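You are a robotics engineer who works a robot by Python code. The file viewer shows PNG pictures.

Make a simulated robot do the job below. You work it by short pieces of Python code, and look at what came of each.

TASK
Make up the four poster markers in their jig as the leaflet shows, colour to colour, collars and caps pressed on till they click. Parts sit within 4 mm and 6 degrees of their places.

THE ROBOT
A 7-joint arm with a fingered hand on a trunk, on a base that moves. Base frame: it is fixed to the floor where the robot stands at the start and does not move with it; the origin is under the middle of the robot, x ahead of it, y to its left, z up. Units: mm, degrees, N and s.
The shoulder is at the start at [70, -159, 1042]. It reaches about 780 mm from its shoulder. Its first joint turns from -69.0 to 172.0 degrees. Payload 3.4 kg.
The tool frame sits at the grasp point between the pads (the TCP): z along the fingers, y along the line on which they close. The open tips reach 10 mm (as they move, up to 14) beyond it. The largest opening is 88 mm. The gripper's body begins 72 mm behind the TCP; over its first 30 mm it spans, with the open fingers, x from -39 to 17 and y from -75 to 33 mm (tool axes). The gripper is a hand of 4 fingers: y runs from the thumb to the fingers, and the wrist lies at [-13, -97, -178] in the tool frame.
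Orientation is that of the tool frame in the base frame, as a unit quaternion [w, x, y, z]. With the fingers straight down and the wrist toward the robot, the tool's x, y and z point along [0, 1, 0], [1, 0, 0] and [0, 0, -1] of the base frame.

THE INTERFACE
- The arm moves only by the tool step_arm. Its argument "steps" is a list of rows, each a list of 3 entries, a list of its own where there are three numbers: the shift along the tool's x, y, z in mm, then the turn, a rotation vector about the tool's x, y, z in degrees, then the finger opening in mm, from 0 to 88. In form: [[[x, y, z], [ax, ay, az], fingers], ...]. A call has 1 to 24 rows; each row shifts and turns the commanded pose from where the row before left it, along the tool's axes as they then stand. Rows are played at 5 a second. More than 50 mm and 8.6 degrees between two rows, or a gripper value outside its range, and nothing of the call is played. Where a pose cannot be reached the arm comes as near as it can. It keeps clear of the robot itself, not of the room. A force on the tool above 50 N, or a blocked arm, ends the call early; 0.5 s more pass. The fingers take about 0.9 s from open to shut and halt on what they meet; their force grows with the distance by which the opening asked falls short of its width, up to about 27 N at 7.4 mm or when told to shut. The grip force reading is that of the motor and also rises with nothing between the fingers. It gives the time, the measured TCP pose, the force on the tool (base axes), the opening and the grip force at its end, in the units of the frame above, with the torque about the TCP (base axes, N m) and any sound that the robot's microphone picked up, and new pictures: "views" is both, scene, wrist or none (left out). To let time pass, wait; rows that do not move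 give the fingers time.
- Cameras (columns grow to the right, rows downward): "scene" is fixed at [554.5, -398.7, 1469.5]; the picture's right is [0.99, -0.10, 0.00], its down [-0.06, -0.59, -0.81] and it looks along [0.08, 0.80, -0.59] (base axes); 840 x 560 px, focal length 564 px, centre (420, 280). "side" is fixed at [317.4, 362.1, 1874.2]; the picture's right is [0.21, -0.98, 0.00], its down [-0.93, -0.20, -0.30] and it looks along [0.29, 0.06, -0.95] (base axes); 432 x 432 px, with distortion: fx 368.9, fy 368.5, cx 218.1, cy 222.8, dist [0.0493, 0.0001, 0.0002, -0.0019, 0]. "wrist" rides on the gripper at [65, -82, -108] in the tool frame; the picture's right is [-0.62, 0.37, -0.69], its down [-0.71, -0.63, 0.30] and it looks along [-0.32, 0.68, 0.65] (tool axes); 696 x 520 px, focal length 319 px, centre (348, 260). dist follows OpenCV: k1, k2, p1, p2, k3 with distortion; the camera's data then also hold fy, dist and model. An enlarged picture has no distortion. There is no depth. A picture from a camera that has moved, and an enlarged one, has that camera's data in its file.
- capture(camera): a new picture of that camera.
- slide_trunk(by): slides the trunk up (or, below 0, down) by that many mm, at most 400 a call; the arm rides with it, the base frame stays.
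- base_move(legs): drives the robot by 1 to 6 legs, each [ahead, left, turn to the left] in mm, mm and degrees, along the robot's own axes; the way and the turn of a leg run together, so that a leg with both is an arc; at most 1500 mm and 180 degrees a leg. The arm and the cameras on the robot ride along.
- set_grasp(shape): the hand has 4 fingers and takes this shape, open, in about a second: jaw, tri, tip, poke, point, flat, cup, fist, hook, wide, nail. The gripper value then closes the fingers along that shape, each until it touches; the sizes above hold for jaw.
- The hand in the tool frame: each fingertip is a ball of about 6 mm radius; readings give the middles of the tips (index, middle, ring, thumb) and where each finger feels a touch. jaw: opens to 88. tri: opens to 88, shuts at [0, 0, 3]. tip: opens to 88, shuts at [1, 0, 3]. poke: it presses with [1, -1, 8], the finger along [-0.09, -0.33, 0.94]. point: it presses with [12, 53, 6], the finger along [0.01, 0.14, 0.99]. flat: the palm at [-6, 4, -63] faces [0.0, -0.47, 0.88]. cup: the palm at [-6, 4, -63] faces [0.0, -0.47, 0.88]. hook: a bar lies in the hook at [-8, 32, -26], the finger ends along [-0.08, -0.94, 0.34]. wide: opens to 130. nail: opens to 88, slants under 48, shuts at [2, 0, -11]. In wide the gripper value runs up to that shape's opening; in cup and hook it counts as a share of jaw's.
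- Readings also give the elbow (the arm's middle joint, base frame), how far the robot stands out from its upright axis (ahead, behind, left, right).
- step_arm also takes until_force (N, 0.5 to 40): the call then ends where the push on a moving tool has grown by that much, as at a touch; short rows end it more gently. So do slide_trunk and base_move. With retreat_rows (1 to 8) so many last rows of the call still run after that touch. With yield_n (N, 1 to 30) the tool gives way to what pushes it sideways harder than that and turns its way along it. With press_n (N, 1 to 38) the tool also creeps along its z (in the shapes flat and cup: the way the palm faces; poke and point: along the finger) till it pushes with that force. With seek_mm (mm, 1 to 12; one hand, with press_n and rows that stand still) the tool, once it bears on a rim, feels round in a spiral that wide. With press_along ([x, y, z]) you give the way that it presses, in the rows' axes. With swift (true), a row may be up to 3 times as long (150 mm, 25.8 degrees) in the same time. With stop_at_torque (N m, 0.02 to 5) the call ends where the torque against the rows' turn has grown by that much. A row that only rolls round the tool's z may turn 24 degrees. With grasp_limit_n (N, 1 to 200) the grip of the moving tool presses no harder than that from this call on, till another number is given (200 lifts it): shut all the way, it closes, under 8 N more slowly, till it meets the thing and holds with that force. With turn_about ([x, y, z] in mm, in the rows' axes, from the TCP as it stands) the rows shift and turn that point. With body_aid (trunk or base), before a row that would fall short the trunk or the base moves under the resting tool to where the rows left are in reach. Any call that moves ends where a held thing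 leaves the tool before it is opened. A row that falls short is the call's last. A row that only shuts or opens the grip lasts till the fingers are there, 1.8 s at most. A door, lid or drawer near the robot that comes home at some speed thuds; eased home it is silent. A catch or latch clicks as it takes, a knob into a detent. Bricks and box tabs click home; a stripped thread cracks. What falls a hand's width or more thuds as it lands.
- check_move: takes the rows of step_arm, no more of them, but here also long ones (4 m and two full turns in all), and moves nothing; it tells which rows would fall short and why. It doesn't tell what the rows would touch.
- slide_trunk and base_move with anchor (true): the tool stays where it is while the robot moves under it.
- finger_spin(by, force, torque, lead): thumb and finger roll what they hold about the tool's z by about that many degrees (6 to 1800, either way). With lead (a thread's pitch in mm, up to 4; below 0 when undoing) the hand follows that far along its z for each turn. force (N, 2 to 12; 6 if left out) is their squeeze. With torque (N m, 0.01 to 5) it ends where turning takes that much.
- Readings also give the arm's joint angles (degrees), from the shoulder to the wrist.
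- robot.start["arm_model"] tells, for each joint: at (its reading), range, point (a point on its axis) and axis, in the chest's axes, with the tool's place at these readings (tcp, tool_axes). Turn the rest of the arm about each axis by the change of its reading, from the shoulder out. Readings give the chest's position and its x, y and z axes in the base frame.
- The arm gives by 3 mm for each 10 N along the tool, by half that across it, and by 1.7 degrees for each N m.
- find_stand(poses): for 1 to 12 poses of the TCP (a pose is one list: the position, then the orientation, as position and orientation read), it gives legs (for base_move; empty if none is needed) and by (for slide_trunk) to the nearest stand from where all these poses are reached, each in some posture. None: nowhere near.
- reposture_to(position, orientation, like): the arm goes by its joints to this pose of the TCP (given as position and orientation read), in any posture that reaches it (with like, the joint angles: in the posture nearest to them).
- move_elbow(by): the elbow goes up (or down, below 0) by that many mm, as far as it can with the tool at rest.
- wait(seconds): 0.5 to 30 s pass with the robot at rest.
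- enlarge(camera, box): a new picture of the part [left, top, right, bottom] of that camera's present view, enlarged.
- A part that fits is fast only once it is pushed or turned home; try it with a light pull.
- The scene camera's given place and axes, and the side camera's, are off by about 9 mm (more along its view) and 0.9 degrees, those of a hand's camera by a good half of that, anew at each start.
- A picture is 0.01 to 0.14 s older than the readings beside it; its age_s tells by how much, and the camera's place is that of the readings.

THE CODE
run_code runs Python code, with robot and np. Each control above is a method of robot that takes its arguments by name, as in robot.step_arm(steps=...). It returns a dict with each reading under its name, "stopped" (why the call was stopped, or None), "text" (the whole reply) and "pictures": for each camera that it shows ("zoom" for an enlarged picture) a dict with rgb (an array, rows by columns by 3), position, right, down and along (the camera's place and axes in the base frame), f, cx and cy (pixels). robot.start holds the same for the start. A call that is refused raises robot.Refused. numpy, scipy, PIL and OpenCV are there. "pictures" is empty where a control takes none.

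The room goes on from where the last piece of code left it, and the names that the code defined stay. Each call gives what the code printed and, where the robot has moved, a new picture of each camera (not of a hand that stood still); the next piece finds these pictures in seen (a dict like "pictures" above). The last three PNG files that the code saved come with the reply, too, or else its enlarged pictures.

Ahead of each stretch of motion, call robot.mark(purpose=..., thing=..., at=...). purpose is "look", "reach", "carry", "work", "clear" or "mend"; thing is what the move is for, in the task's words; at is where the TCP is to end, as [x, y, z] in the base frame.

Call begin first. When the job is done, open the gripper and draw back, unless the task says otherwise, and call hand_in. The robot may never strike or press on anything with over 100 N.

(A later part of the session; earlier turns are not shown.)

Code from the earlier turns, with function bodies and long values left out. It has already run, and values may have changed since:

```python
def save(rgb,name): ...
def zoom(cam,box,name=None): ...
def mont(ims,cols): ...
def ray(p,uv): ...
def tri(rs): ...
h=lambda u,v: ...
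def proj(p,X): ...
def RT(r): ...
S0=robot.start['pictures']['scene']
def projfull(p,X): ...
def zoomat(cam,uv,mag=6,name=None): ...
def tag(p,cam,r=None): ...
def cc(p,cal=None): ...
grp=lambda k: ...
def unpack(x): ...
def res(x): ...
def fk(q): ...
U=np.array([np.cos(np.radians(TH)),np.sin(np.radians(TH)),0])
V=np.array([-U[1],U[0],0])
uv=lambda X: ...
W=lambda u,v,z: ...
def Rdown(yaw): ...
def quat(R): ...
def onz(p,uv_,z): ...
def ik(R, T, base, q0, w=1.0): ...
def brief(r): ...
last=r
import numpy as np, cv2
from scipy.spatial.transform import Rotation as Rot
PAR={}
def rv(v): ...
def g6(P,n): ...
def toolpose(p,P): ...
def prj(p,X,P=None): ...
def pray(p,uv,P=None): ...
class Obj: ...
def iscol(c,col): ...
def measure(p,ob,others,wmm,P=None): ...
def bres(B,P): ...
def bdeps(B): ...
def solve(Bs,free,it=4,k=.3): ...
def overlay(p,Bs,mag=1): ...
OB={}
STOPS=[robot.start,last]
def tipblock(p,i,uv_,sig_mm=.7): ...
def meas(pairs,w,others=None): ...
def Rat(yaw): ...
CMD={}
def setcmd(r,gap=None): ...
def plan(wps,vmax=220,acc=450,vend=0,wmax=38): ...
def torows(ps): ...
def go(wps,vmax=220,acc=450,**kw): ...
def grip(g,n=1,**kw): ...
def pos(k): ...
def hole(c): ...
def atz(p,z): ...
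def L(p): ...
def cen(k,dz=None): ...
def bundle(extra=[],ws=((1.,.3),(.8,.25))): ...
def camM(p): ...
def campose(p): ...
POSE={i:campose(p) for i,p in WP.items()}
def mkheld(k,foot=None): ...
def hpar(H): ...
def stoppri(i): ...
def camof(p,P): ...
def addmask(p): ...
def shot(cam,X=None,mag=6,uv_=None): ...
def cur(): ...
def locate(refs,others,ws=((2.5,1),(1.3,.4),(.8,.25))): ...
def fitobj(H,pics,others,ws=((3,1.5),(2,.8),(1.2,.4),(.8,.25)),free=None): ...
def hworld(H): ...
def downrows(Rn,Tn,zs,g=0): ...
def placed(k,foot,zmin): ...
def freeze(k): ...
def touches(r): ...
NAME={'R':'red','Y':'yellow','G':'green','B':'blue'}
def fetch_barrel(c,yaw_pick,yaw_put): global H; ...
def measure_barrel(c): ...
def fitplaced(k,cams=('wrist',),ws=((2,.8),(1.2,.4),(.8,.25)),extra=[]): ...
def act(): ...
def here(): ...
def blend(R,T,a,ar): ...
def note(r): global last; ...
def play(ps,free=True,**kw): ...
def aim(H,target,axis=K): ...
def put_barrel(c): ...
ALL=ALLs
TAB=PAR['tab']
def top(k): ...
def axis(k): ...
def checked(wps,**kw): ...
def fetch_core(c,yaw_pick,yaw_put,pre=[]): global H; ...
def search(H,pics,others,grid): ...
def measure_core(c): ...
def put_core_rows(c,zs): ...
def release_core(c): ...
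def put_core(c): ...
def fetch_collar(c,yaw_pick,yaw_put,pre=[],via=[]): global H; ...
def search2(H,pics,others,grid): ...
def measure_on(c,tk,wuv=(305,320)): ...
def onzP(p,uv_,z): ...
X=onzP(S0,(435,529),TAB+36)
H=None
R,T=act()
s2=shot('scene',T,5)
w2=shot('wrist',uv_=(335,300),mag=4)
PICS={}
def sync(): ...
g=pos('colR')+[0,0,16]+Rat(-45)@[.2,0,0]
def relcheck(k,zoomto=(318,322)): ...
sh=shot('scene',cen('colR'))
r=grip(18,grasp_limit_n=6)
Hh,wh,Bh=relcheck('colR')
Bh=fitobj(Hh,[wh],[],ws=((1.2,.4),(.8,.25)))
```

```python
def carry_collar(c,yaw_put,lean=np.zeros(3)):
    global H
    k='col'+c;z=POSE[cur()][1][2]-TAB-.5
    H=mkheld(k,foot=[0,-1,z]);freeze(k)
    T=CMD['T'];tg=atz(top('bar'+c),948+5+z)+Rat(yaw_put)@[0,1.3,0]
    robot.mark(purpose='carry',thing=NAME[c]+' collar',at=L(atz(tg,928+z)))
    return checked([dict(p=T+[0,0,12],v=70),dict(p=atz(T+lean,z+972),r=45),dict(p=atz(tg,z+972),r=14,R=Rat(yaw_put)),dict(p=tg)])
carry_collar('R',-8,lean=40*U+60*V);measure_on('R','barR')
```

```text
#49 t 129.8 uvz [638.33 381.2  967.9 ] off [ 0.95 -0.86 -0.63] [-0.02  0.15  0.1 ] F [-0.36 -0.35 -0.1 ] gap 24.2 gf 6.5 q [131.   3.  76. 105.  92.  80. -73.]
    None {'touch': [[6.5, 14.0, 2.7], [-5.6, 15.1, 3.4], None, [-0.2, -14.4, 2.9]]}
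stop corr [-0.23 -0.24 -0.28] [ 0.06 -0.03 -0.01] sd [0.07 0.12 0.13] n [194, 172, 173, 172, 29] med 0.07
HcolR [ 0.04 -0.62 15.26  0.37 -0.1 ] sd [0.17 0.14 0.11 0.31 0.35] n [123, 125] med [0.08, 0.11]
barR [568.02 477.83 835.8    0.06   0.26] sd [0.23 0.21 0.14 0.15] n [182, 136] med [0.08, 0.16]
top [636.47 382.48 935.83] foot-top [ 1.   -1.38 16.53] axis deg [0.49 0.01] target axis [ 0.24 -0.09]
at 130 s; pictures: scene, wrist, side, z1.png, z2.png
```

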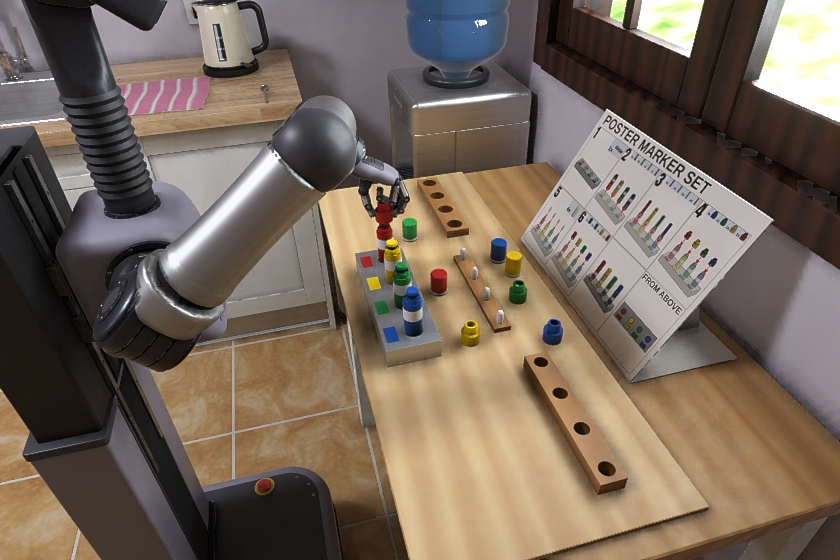

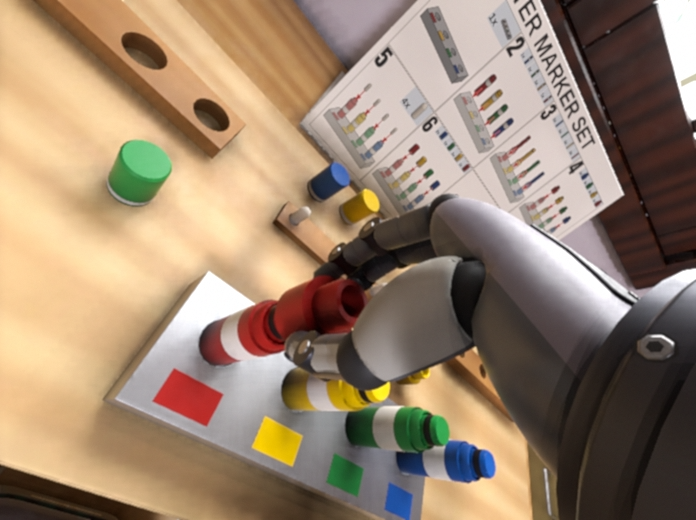

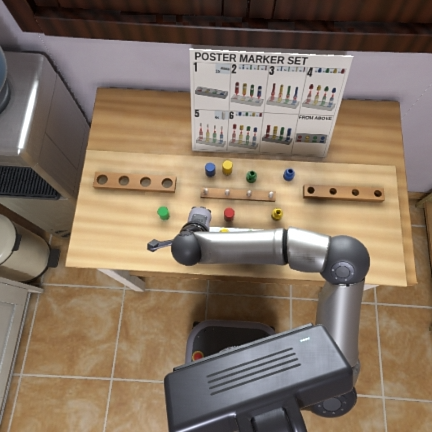

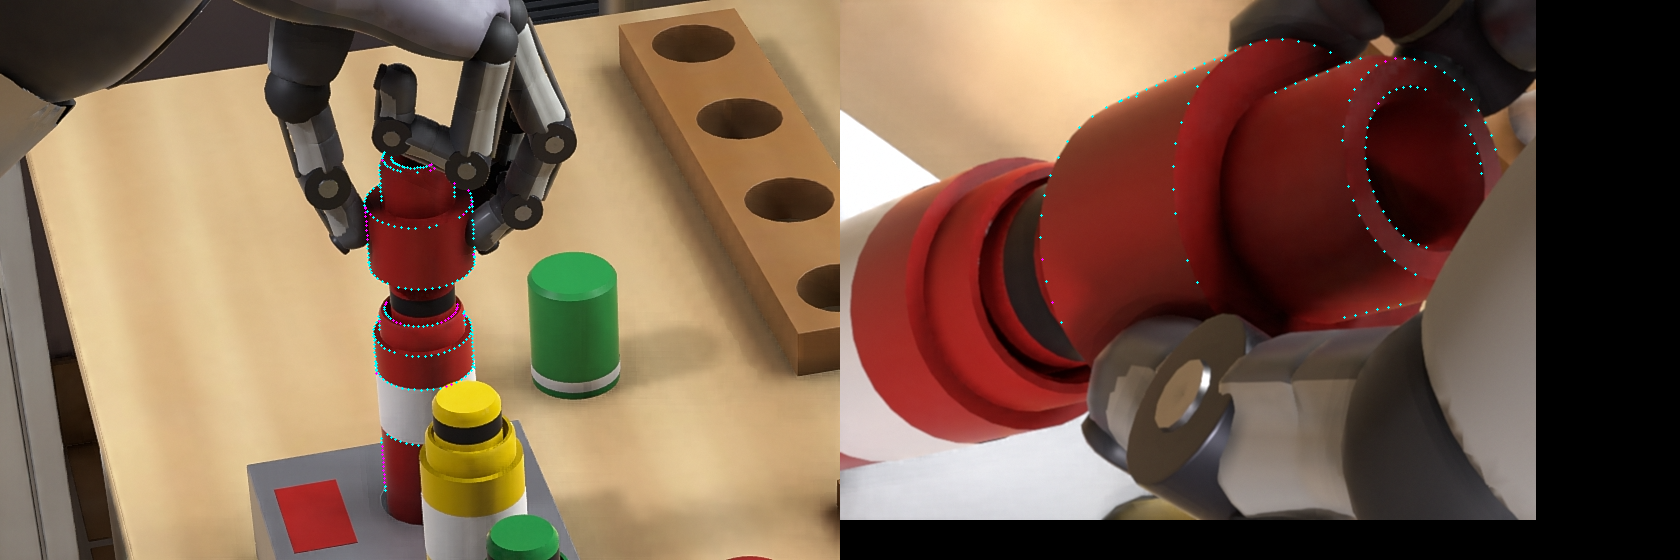

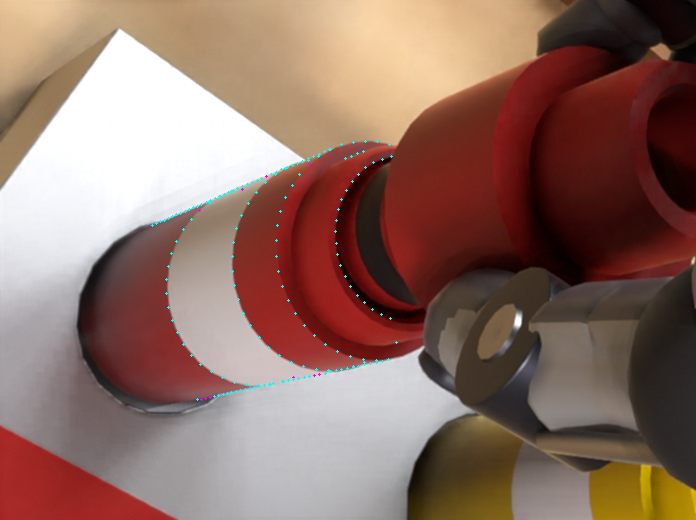

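```python
def onto(tk,ax,zs):
    Rn,Tn=aim(H,top(tk),ax);return [(Tn+ax*z,Rn,CMD['g']) for z in zs],Tn
ps,Tn=onto('barR',axis('barR'),[14.5,11,7,3.5,1,-.5,-2,-3.5,-5,-6,-7,-8,-9])
robot.mark(purpose='carry',thing='red collar',at=L(ps[-1][0]))
r=play(ps,free=False,until_force=3)
def seatcheck(c,tk):
    wj=shot('wrist',hole(c),mag=2);wh=shot('wrist',uv_=(305,320),mag=5);sh=shot('scene',top(tk))
    refs=[(wj,OB['jig'])]+[(shot('wrist',cen(k),5),OB[k]) for k in('capG','capB','capR','capY') if OB[k] in ALL and OB[k].zname=='tab']
    locate(refs,ALL+[H]);Bh=fitobj(H,[wh,sh],ALL,ws=((3,1.5),(2,.8),(1.2,.4),(.8,.25)))
    R,t=hworld(H);print('foot-top',uv(t-top(tk)),'foot z',t[2].round(2),'axis deg',np.degrees(uv(R[:,2]))[:2])
    save(mont([overlay(sh,Bh),overlay(wh,Bh)],2),'z1.png');save(sh['rgb'],'z2.png');return t
seatcheck('R','barR')
```

```text
#50 t 133.2 uvz [635.56 383.25 943.29] off [-1.05  0.12  0.51] [-0.23 -0.11  0.11] F [-0.62 -0.71  0.7 ] gap 24.7 gf 5.9 q [129.   2.  74. 106.  89.  78. -70.]
     {'touch': [[7.7, 15.4, 3.2], [-6.8, 14.2, 3.2], None, [1.0, -15.0, 2.7]], 'stopped in row 13': "the force on the tool changed by as much as was asked; the commanded pose now lies on the row's line, as far along as the tool got"}
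stop corr [ 1.17 -0.49  0.93] [ 0.06 -0.02 -0.05] sd [0.06 0.1  0.13] n [172, 172, 173, 172] med 0.06
HcolR [ 0.38 -0.52 14.95  0.28 -0.35] sd [0.18 0.15 0.11 0.34 0.36] n [122, 110] med [0.07, 0.1]
foot-top [-0.11  0.71 -6.56] foot z 929.26 axis deg [-0.01  0.38]
at 133 s; pictures: scene, wrist, side, z1.png, z2.png
```

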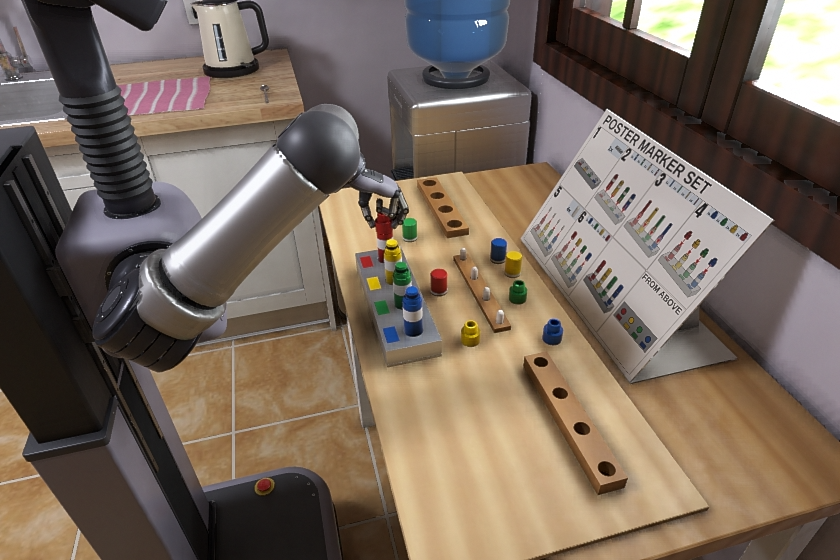

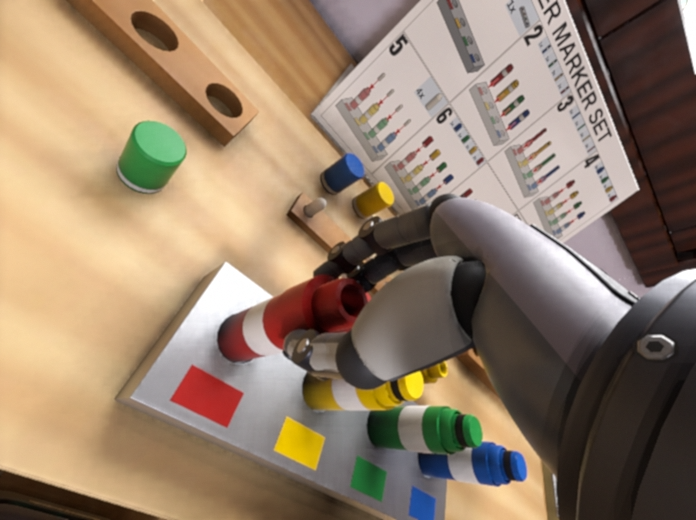

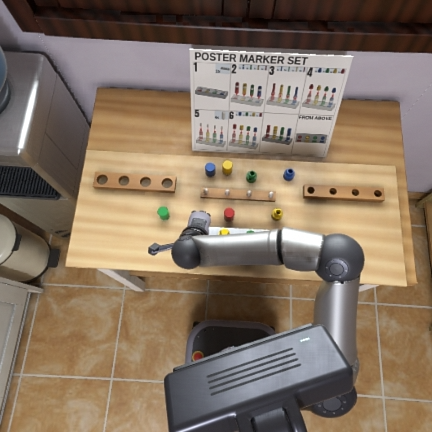

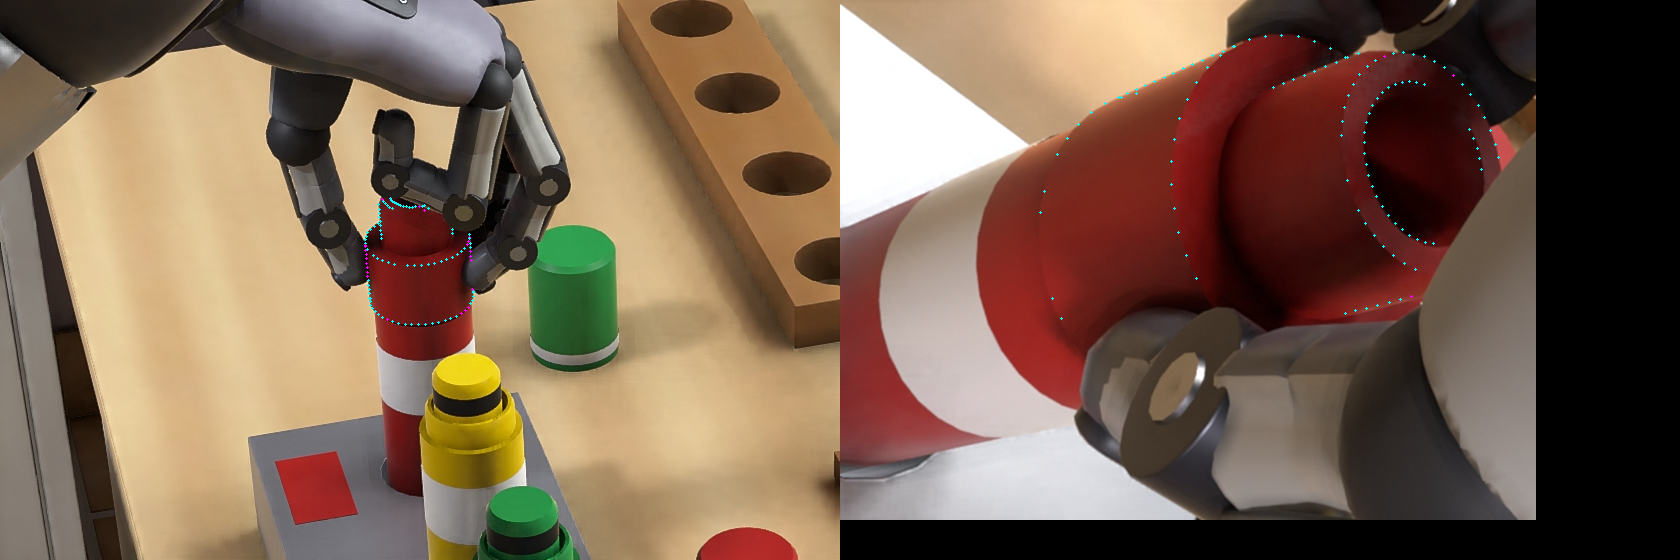

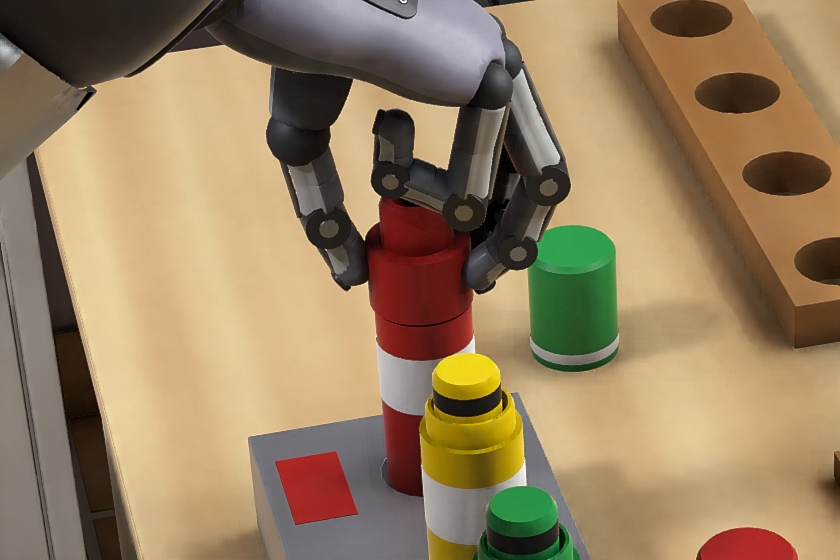

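```python
robot.mark(purpose='work',thing='red collar',at=L(CMD['T']-[0,0,2]))
r=play([(CMD['T'],CMD['R'],0)]*7,free=False,press_n=15,grasp_limit_n=18);print(r['text'])
seatcheck('R','barR')
```

```text
#51 t 135.5 uvz [637.59 382.6  941.39] off [ 0.97 -0.52 -1.69] [-0.04 -0.77  0.18] F [ 0.41 -0.19 14.97] gap 22.1 gf 18.1 q [129.   2.  73. 106.  88.  78. -69.]
    None {'touch': [[7.2, 13.7, 3.3], [-6.2, 15.1, 6.8], None, [-0.4, -15.7, 1.8]], 'heard': 'snap'}
time: 135.5
position: [569.6, 478.3, 941.4]
orientation: [0.005, 0.699, 0.715, 0.007]
ft_force: [0.3, -0.1, 14.1]
mean force: [0.43, -0.12, 14.97]
wrist_torque: [0.01, -0.08, 0.1]
finger_gap: 22.1
gripper_force: 18.1
shape: tri
fingertips: [[7.9, 17.5, 2.7], [-7.8, 16.5, 2.2], [-21.3, -3.8, -54.9], [-1.0, -18.8, 1.9]]
touch: [[7.2, 13.7, 3.3], [-6.2, 15.1, 6.8], -, [-0.4, -15.7, 1.8]]
joint angles: [129.2, 1.5, 73.1, 106.5, 87.9, 78.0, -68.7]
elbow: [498.5, 186.4, 1213.3]
joints allow a turn about the tool's z of: [70.0, -80.0]
trunk travel left (down, up): [-665.0, 175.0]
robot x, y, heading: [188.9, 282.1, 9.2]
stands out: [456.0, 256.0, 252.0, 262.0]
chest position: [187.7, 278.0, 1041.1]
chest axes: [[0.9873, 0.1591, 0.001], [-0.1591, 0.9873, 0.0008], [-0.0009, -0.001, 1.0]]
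heard: snap
stop corr [-0.86  0.04 -0.11] [ 0.03 -0.   -0.1 ] sd [0.06 0.1  0.12] n [179, 172, 173, 173] med 0.06
HcolR [ 0.54 -0.76 13.24  1.34 -0.3 ] sd [0.19 0.17 0.13 0.39 0.37] n [118, 91] med [0.06, 0.15]
foot-top [-0.2   0.82 -7.8 ] foot z 928.03 axis deg [0.39 0.03]
at 136 s; pictures: scene, wrist, side, z1.png, z2.png
```

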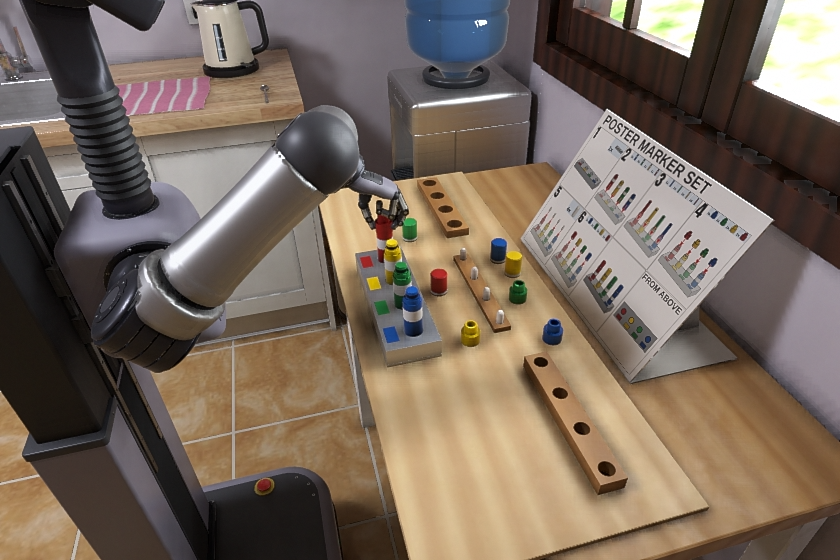

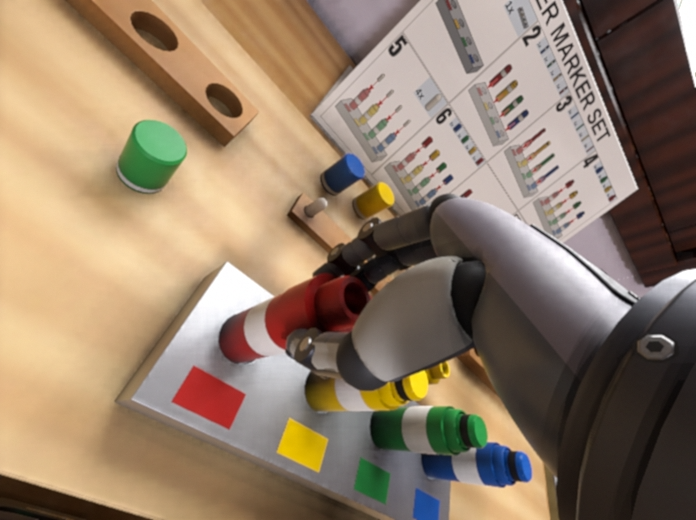

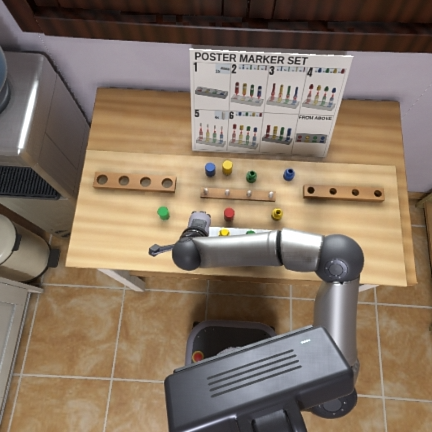

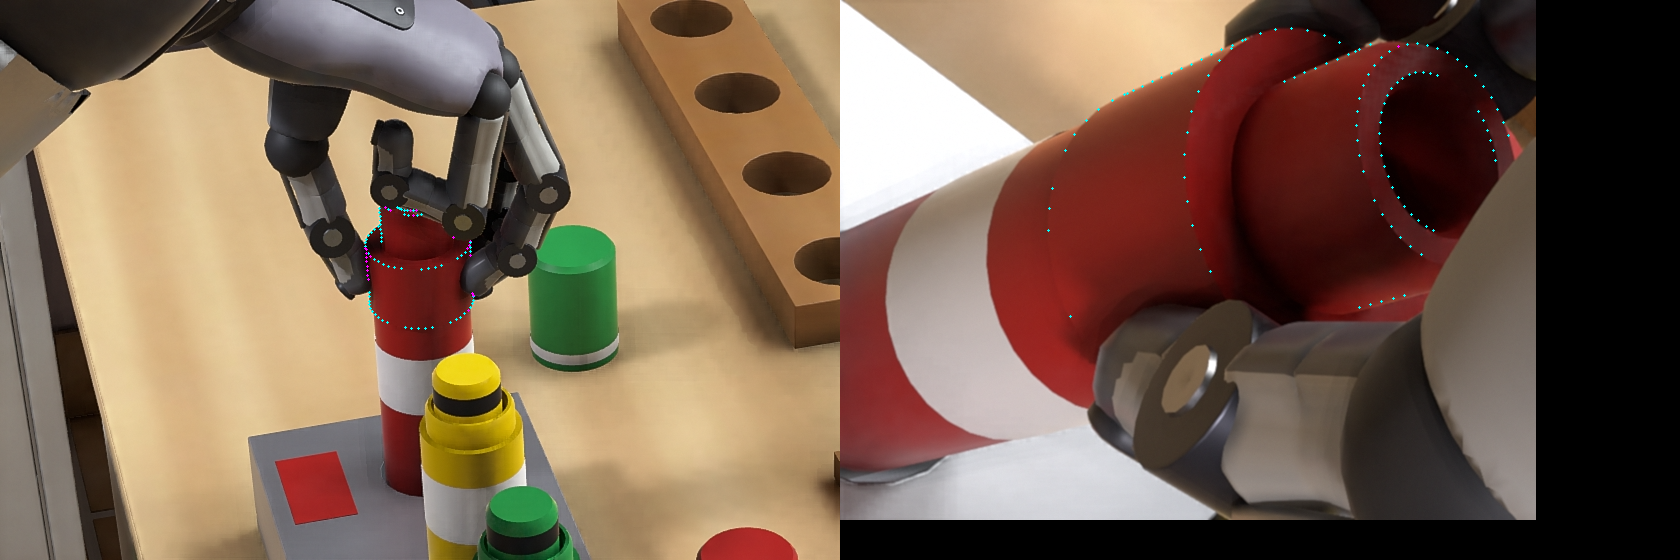

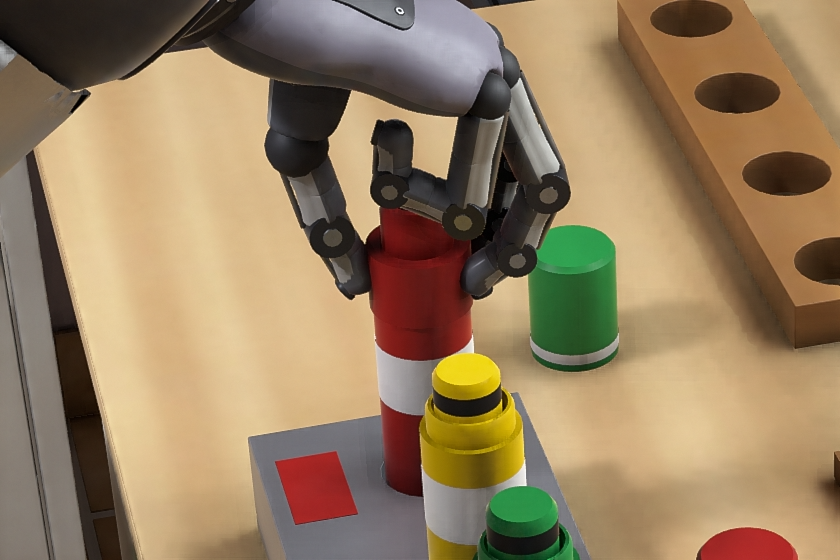

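```python
def release_on(k,foot,g,zup,what):
    placed(k,foot,-1)
    robot.mark(purpose='clear',thing=what,at=L(atz(CMD['T'],zup)))
    F=max(0,last.get('mean force',last['ft_force'])[2]);T=CMD['T']+[0,0,.3*F]
    play(([(T,CMD['R'],CMD['g'])] if F>4 else [])+[(T,CMD['R'],g)],free=False)
    return [dict(p=atz(CMD['T'],zup),r=15,g=g+2)]
def reach_collar(c,yaw_pick,pre):
    k='col'+c;g=pos(k)+[0,0,16]+Rat(yaw_pick)@[0,.5,0]
    robot.mark(purpose='reach',thing=NAME[c]+' collar',at=L(g))
    checked(pre+[dict(p=atz(g,992),r=35,R=Rat(yaw_pick),g=50),dict(p=atz(g,872)),dict(p=g,g=44,v=80)])
    Hh,wh,Bh=relcheck(k);assert abs(PAR[Hh.name+'.x'])<2 and abs(PAR[Hh.name+'.y']+.5)<3,'off centre'
    r=grip(18,grasp_limit_n=6);assert sum(touches(r))==3,'touch'
pre=release_on('colR',atz(top('barR'),927.9),46,992,'red collar')
reach_collar('Y',-70,pre)
```

```text
#52 t 137.2 uvz [636.49 383.89 939.63] off [-0.13  0.76 -1.76] [-0.16 -0.19  0.04] F [ 0.79 -0.13  0.  ] gap 45.3 gf 0.1 q [129.   1.  73. 106.  88.  78. -69.]
#53 t 140.8 uvz [728.71 159.37 844.09] off [ 0.02 -0.97 -2.15] [ 0.05 -0.03  0.03] F [ 0.38 -0.16  0.3 ] gap 43.8 gf 0.1 q [120.  17.  50.  99.  92.  87. -38.]
HcolY [ 1.28 -1.57 13.4   0.    0.  ] sd [0.25 0.42 0.52] n [138] med [0.07]
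#54 t 142.0 uvz [728.6  159.33 844.26] off [-0.1  -0.68 -1.23] [ 0.11 -0.02  0.02] F [ 0.1   0.05 -0.04] gap 26.8 gf 6.0 q [120.  17.  50.  99.  92.  87. -38.]
    None {'touch': [[5.6, 15.3, 2.6], [-4.9, 15.3, 3.9], None, [0.6, -15.1, 3.0]]}
at 142 s; pictures: scene, wrist, side, 334_zoom.png
```

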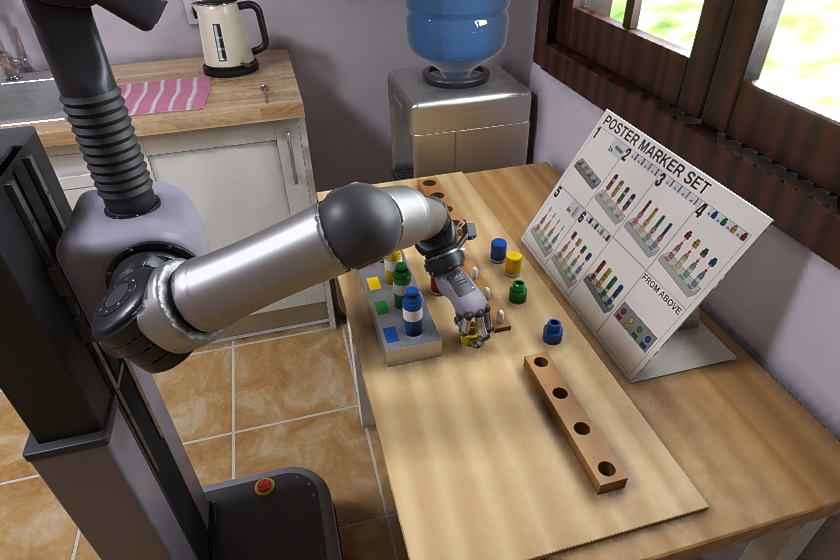

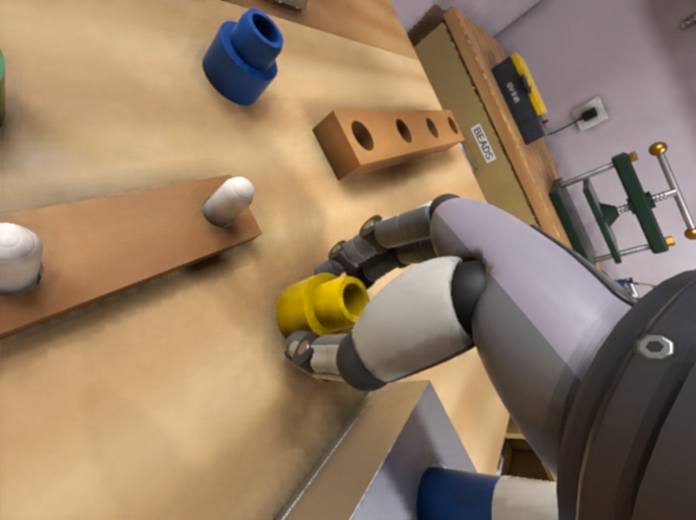

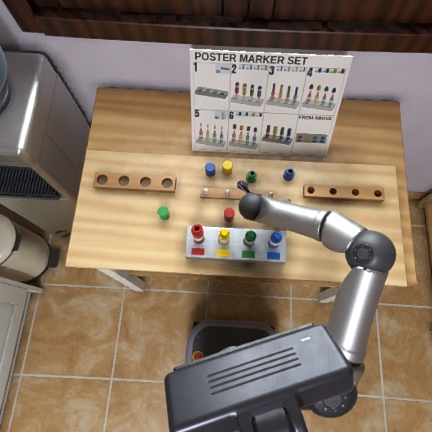

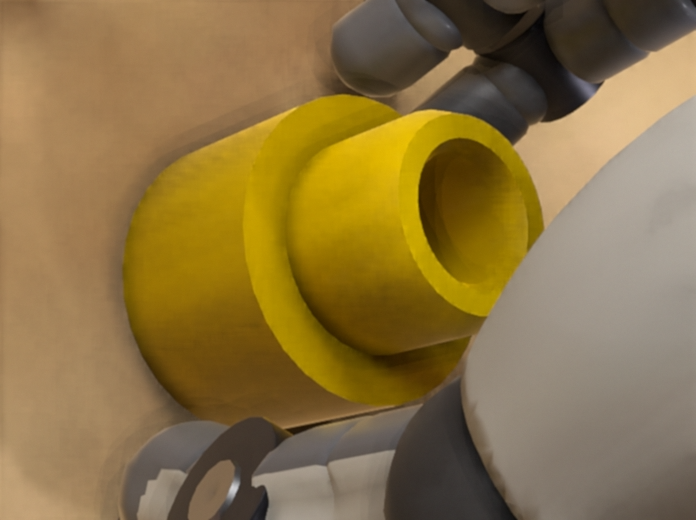

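```python
CMD['T'][2]=POSE[cur()][1][2]
carry_collar('Y',-8);measure_on('Y','barY')
```

```text
#55 t 145.5 uvz [637.51 312.93 965.71] off [ 0.22  0.36 -0.81] [-0.14  0.15  0.07] F [-0.18  0.13 -0.3 ] gap 26.9 gf 6.7 q [133.  16.  73. 118.  89.  78. -74.]
    None {'touch': [[6.4, 14.5, 2.7], [-5.0, 15.1, 2.9], None, [1.3, -14.6, 2.1]]}
stop corr [-0.42 -0.39 -0.23] [-0.03 -0.    0.02] sd [0.06 0.11 0.11] n [232, 134, 172, 164, 174, 29] med 0.07
HcolY [ 2.07 -0.76 13.32  0.49  1.09] sd [0.17 0.18 0.1  0.38 0.32] n [136, 95] med [0.06, 0.14]
barY [578.64 408.65 835.8    0.07   0.16] sd [0.2  0.22 0.15 0.14] n [172, 134] med [0.09, 0.15]
top [635.93 312.49 935.83] foot-top [ 0.67  2.16 16.33] axis deg [ 0.48 -0.99] target axis [ 0.15 -0.09]
at 146 s; pictures: scene, wrist, side, z1.png, z2.png
```

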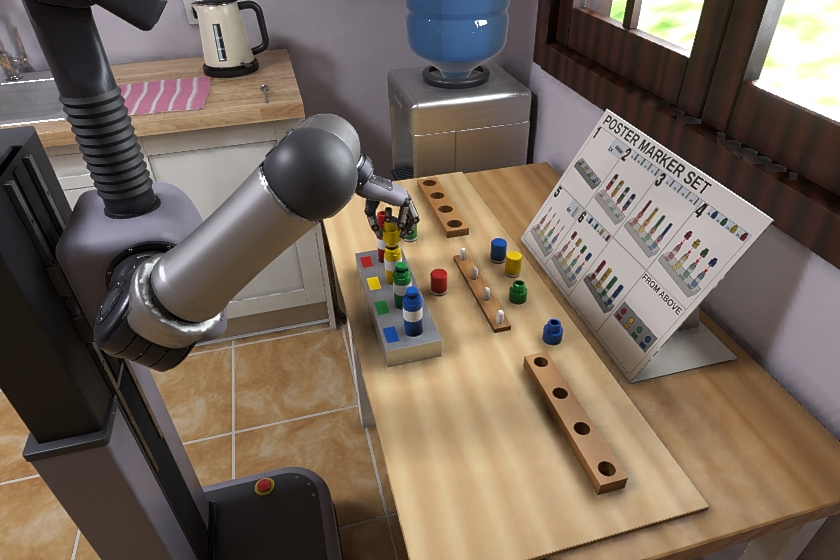

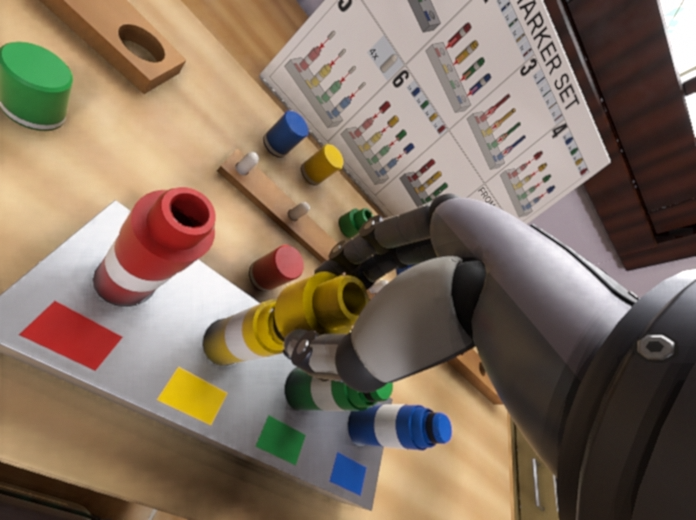

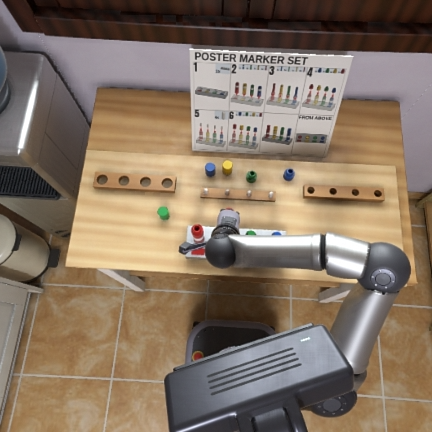

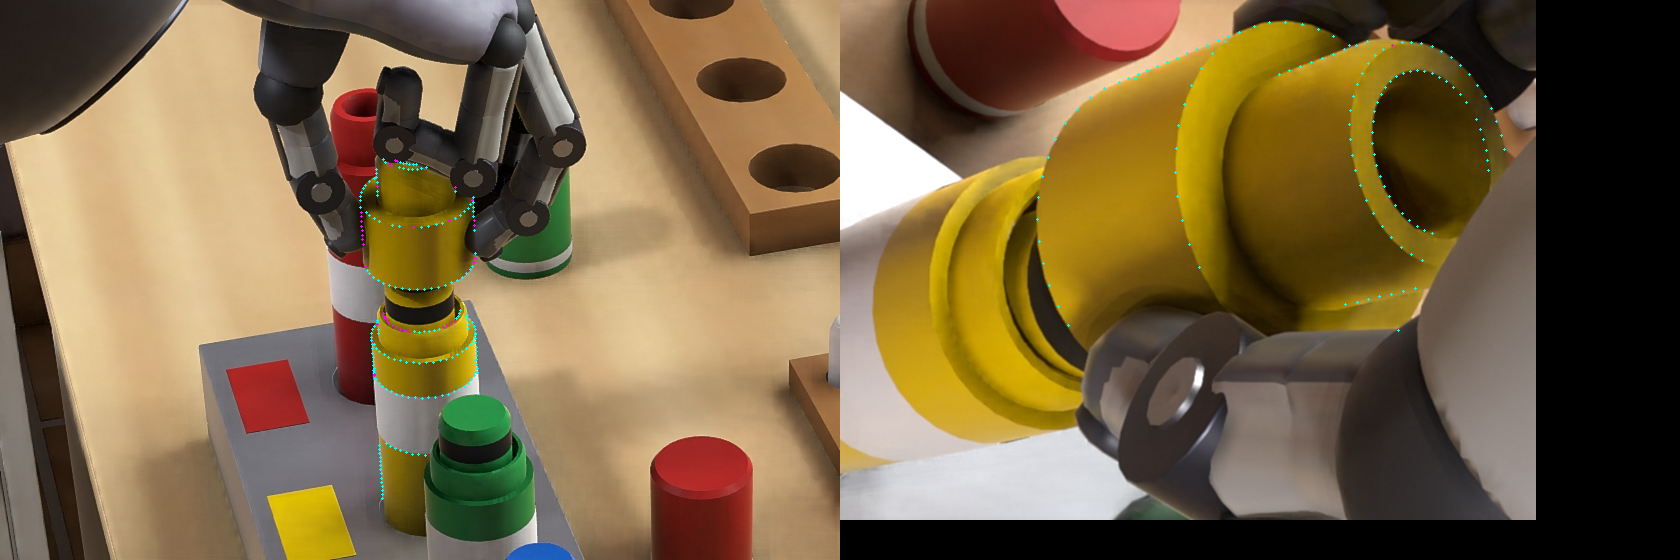

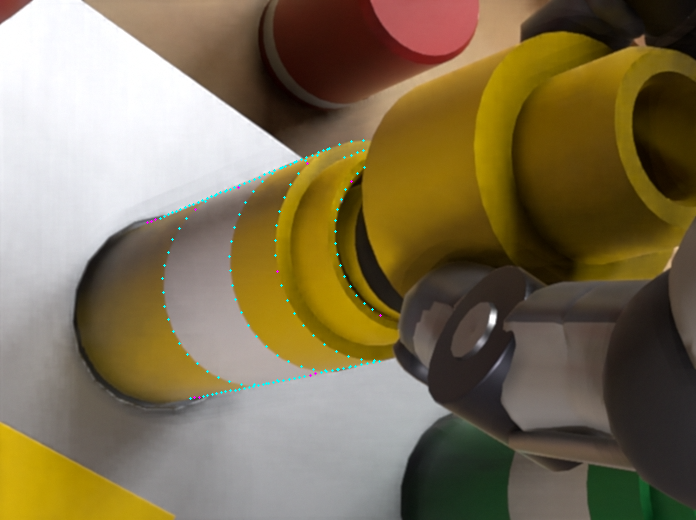

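```python
def press_collar(c):
    b='bar'+c;ps,Tn=onto(b,axis(b),[14.5,11,7,3.5,1,-1,-3,-5,-6.3,-7])
    robot.mark(purpose='carry',thing=NAME[c]+' collar',at=L(ps[-1][0]))
    r=play(ps,free=False,until_force=3)
    t=seatcheck(c,b);assert t[2]<930.8,'not on the neck'
    robot.mark(purpose='work',thing=NAME[c]+' collar',at=L(CMD['T']-[0,0,2]))
    r=play([(CMD['T'],CMD['R'],0)]*6,free=False,press_n=15,grasp_limit_n=18)
    t=seatcheck(c,b);assert r.get('heard')=='snap','no click'
def release_on(k,foot,g,zup,what):
    placed(k,foot,-1)
    robot.mark(purpose='clear',thing=what,at=L(atz(CMD['T'],zup)))
    F=max(0,last.get('mean force',last['ft_force'])[2]);T=CMD['T']+[0,0,.36*F]
    play(([(T,CMD['R'],CMD['g'])] if F>4 else [])+[(T,CMD['R'],g)],free=False)
    CMD['T'][2]=POSE[cur()][1][2]
    return [dict(p=atz(CMD['T'],zup),r=15,g=g+2)]
press_collar('Y')
pre=release_on('colY',atz(top('barY'),927.9),46,992,'yellow collar')
reach_collar('G',-12,pre)
carry_collar('G',-8);measure_on('G','barG')
```

```text
#56 t 147.8 uvz [635.91 310.12 943.63] off [-0.7  -0.63  0.69] [ 0.03 -0.05  0.05] F [-0.18  0.13  0.3 ] gap 25.6 gf 5.9 q [132.  15.  70. 119.  86.  77. -70.]
    None {'touch': [[6.7, 15.1, 3.3], [-5.0, 14.0, 3.9], None, [0.5, -15.5, 3.3]]}
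stop corr [0.28 0.08 0.  ] [0.04 0.05 0.01] sd [0.06 0.1  0.11] n [202, 111, 173, 166, 173] med 0.07
HcolY [ 1.86 -0.9  13.58 -0.29  1.09] sd [0.18 0.19 0.11 0.39 0.34] n [134, 92] med [0.07, 0.16]
foot-top [-0.3  -0.53 -5.81] foot z 930.02 axis deg [-0.73 -0.18]
#57 t 149.9 uvz [635.97 310.72 940.05] off [-0.64 -0.03 -2.89] [ 0.22 -0.37  0.1 ] F [ 0.15  0.98 14.65] gap 23.9 gf 18.6 q [132.  15.  70. 120.  85.  77. -70.]
    None {'touch': [[6.6, 15.3, 2.7], [-5.9, 15.2, 4.4], None, [-0.8, -15.0, 2.7]], 'heard': 'snap'}
stop corr [-0.2   0.43  0.08] [ 0.08  0.05 -0.07] sd [0.06 0.1  0.12] n [197, 110, 173, 165, 171] med 0.06
HcolY [ 0.96 -0.26 12.03  0.21  0.88] sd [0.19 0.23 0.12 0.47 0.35] n [123, 68] med [0.06, 0.16]
foot-top [-0.15 -0.49 -7.74] foot z 928.08 axis deg [-0.53 -0.27]
#58 t 151.4 uvz [636.52 309.88 938.83] off [-0.09 -0.87 -2.09] [0.04 0.01 0.06] F [-0.24 -0.26 -0.2 ] gap 46.1 gf 0.1 q [132.  15.  70. 120.  86.  77. -70.]
#59 t 155.2 uvz [845.41 239.16 845.59] off [-0.61 -0.86 -0.65] [-0.07  0.    0.  ] F [ 0.92 -0.55 -0.2 ] gap 44.1 gf 0.1 q [110.  15.  57.  80.  76.  58. -95.]
HcolG [ 0.89 -0.37 15.28  0.    0.  ] sd [0.25 0.43 0.52] n [145] med [0.07]
#60 t 156.4 uvz [845.32 239.27 845.69] off [-0.48 -0.45 -0.32] [-0.04  0.08  0.01] F [ 0.1  -0.19  0.19] gap 26.4 gf 3.8 q [110.  15.  57.  80.  76.  58. -95.]
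    None {'touch': [[6.5, 14.8, 3.6], [-6.5, 15.6, 3.1], None, [1.2, -15.1, 2.5]]}
#61 t 159.8 uvz [636.14 241.09 967.47] off [-0.59 -0.71 -0.48] [0.13 0.05 0.07] F [ 1.46  0.27 -0.3 ] gap 26.4 gf 4.5 q [136.  31.  69. 128.  87.  77. -78.]
    None {'touch': [[5.9, 15.2, 3.7], [-6.4, 14.9, 2.8], None, [1.7, -15.5, 1.6]]}
stop corr [ 0.41  0.71 -0.16] [ 0.07 -0.03  0.05] sd [0.09 0.13 0.17] n [198, 174, 66, 174, 29] med 0.06
HcolG [ 0.35  0.03 15.63  1.3  -0.59] sd [0.17 0.21 0.12 0.45 0.34] n [133, 83] med [0.06, 0.11]
barG [589.38 339.14 835.8    0.18   0.07] sd [0.26 0.22 0.15 0.17] n [179, 107] med [0.1, 0.15]
top [635.42 242.   935.83] foot-top [ 1.2   0.2  15.86] axis deg [1.37 0.22] target axis [ 0.04 -0.19]
at 160 s; pictures: scene, wrist, side, z1.png, z2.png
```

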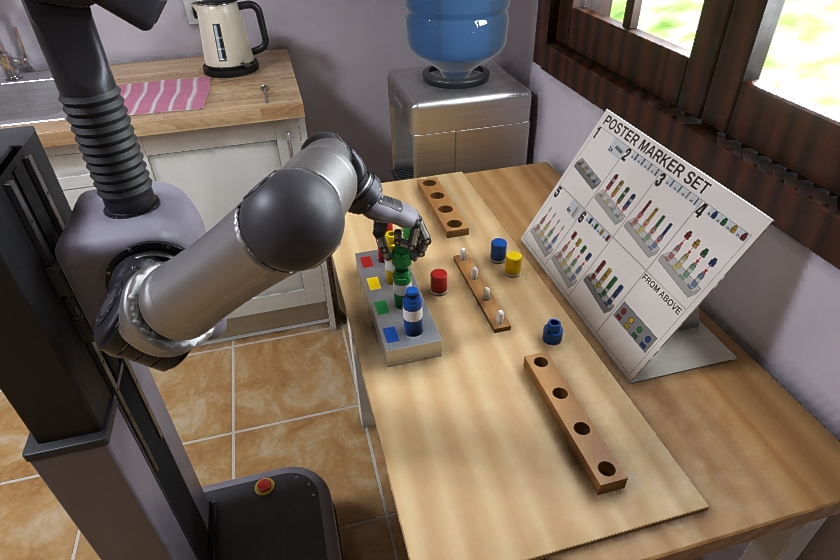

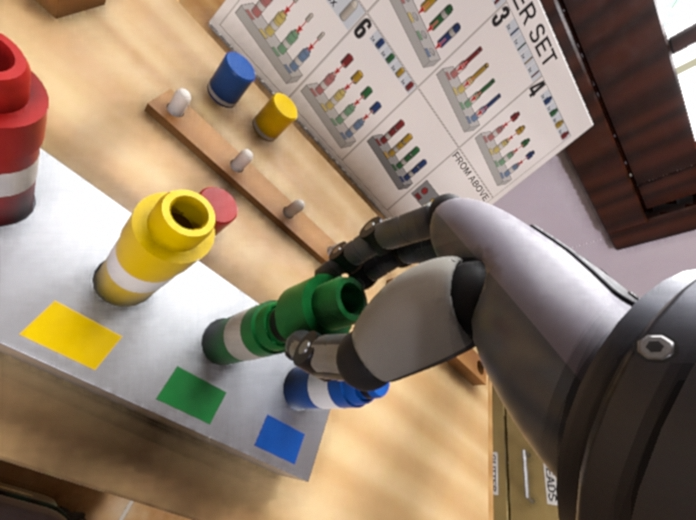

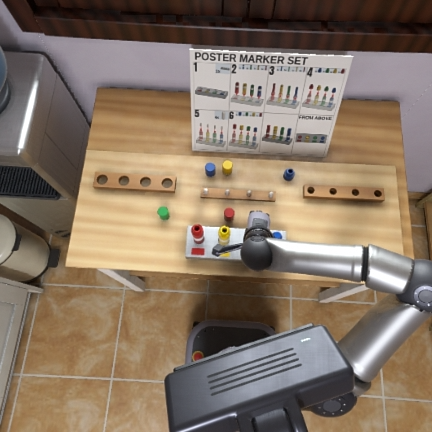

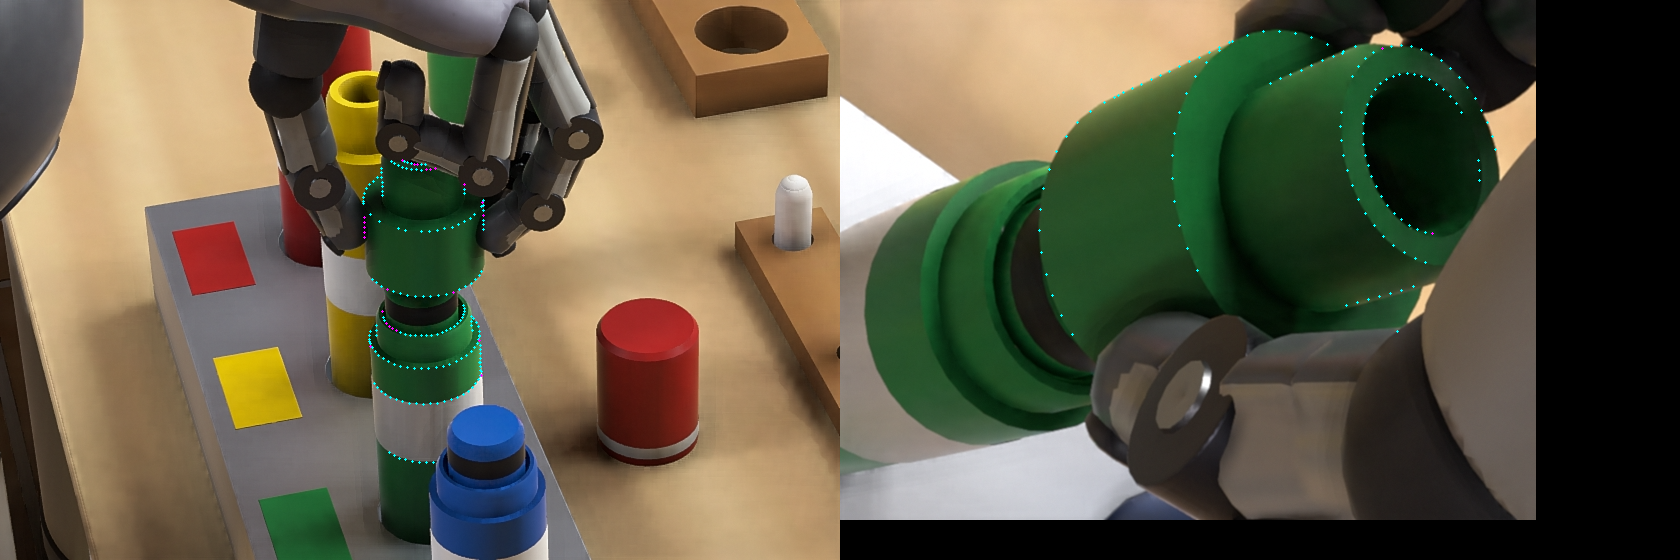

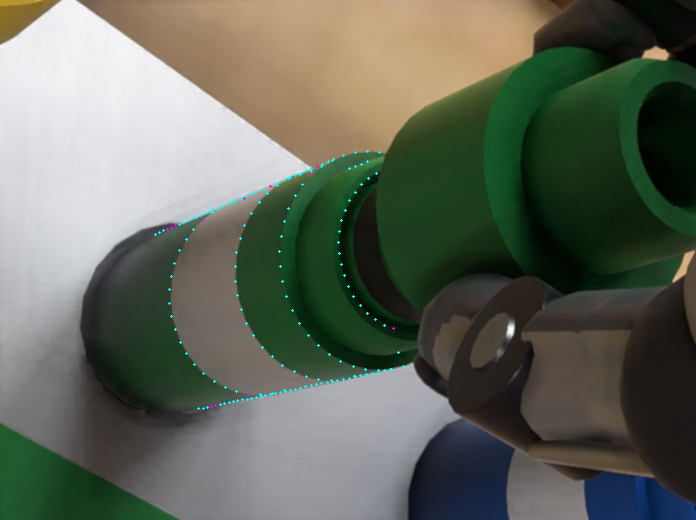

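```python
press_collar('G')
pre=release_on('colG',atz(top('barG'),927.9),46,992,'green collar')
reach_collar('B',-15,pre)
carry_collar('B',-8);measure_on('B','barB')
```

```text
#62 t 162.3 uvz [635.35 241.11 944.5 ] off [ 0.4  -0.16 -0.41] [-0.09 -0.09  0.1 ] F [ 0.48 -0.18  0.9 ] gap 26.5 gf 4.5 q [135.  31.  66. 131.  81.  75. -73.]
    None {'touch': [[6.2, 15.4, 4.2], [-6.1, 14.6, 3.0], None, [0.5, -15.5, 1.8]]}
stop corr [-0.02  0.42 -0.03] [ 0.01 -0.01  0.02] sd [0.09 0.12 0.18] n [184, 174, 26, 174] med 0.05
HcolG [ 0.45  0.03 15.28  1.38 -0.47] sd [0.18 0.23 0.13 0.48 0.35] n [130, 74] med [0.06, 0.13]
foot-top [ 0.39  0.07 -6.62] foot z 929.2 axis deg [ 0.01 -0.08]
#63 t 164.4 uvz [634.49 241.51 940.85] off [-0.46  0.24 -4.07] [-0.13 -0.5   0.09] F [-0.04 -0.27 14.12] gap 25.1 gf 18.2 q [134.  30.  66. 131.  80.  75. -72.]
    None {'touch': [[6.8, 15.5, 3.0], [-6.4, 14.7, 4.5], None, [0.3, -13.9, 1.4]], 'heard': 'snap'}
stop corr [ 0.99  0.67 -0.19] [ 0.09 -0.01  0.  ] sd [0.09 0.12 0.19] n [181, 174, 18, 174] med 0.06
HcolG [ 0.6   0.15 12.8   1.85 -1.08] sd [0.2  0.27 0.18 0.58 0.41] n [118, 50] med [0.05, 0.14]
foot-top [ 0.71  0.84 -7.95] foot z 927.88 axis deg [0.14 0.42]
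#64 t 165.9 uvz [634.87 241.56 938.68] off [-0.08  0.29 -3.01] [-0.13 -0.02  0.09] F [-0.87 -0.37 -0.1 ] gap 45.0 gf 0.1 q [134.  30.  66. 131.  81.  75. -72.]
#65 t 169.4 uvz [861.05 126.85 847.82] off [1.55 0.25 1.58] [ 0.11 -0.03 -0.15] F [0.16 0.38 1.2 ] gap 44.0 gf 0.1 q [ 111.   30.   55.   83.   73.   55. -102.]
HcolB [-0.41 -1.31 17.04  0.    0.  ] sd [0.26 0.44 0.57] n [141] med [0.08]
#66 t 170.8 uvz [860.35 125.87 847.88] off [ 0.32 -0.81  1.09] [ 0.03 -0.02 -0.14] F [-0.07  0.02  0.25] gap 25.3 gf 6.3 q [ 111.   30.   55.   83.   73.   55. -102.]
    None {'touch': [[6.6, 13.3, 3.3], [-6.9, 13.8, 3.4], None, [0.2, -15.3, 1.8]]}
#67 t 174.2 uvz [635.07 174.51 970.03] off [-1.69  0.85 -0.11] [-0.32  0.22 -0.13] F [-0.7  -1.21 -0.2 ] gap 24.8 gf 5.7 q [140.  46.  64. 134.  85.  77. -87.]
    None {'touch': [[5.6, 13.0, 3.3], [-6.7, 14.6, 3.4], None, [0.2, -15.7, 2.7]]}
stop corr [ 1.05 -0.32  0.04] [0.05 0.03 0.05] sd [0.11 0.14 0.22] n [143, 129, 164, 172, 29] med 0.07
HcolB [-0.18 -1.38 17.56 -0.35  1.85] sd [0.17 0.17 0.1  0.33 0.32] n [123, 123] med [0.07, 0.08]
barB [600.49 271.24 835.8   -0.21  -0.01] sd [0.19 0.21 0.14 0.13] n [175, 154] med [0.1, 0.09]
top [635.69 173.9  935.83] foot-top [-1.04  0.23 16.7 ] axis deg [-0.36 -1.51] target axis [0.02 0.21]
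at 174 s; pictures: scene, wrist, side, z1.png, z2.png
```

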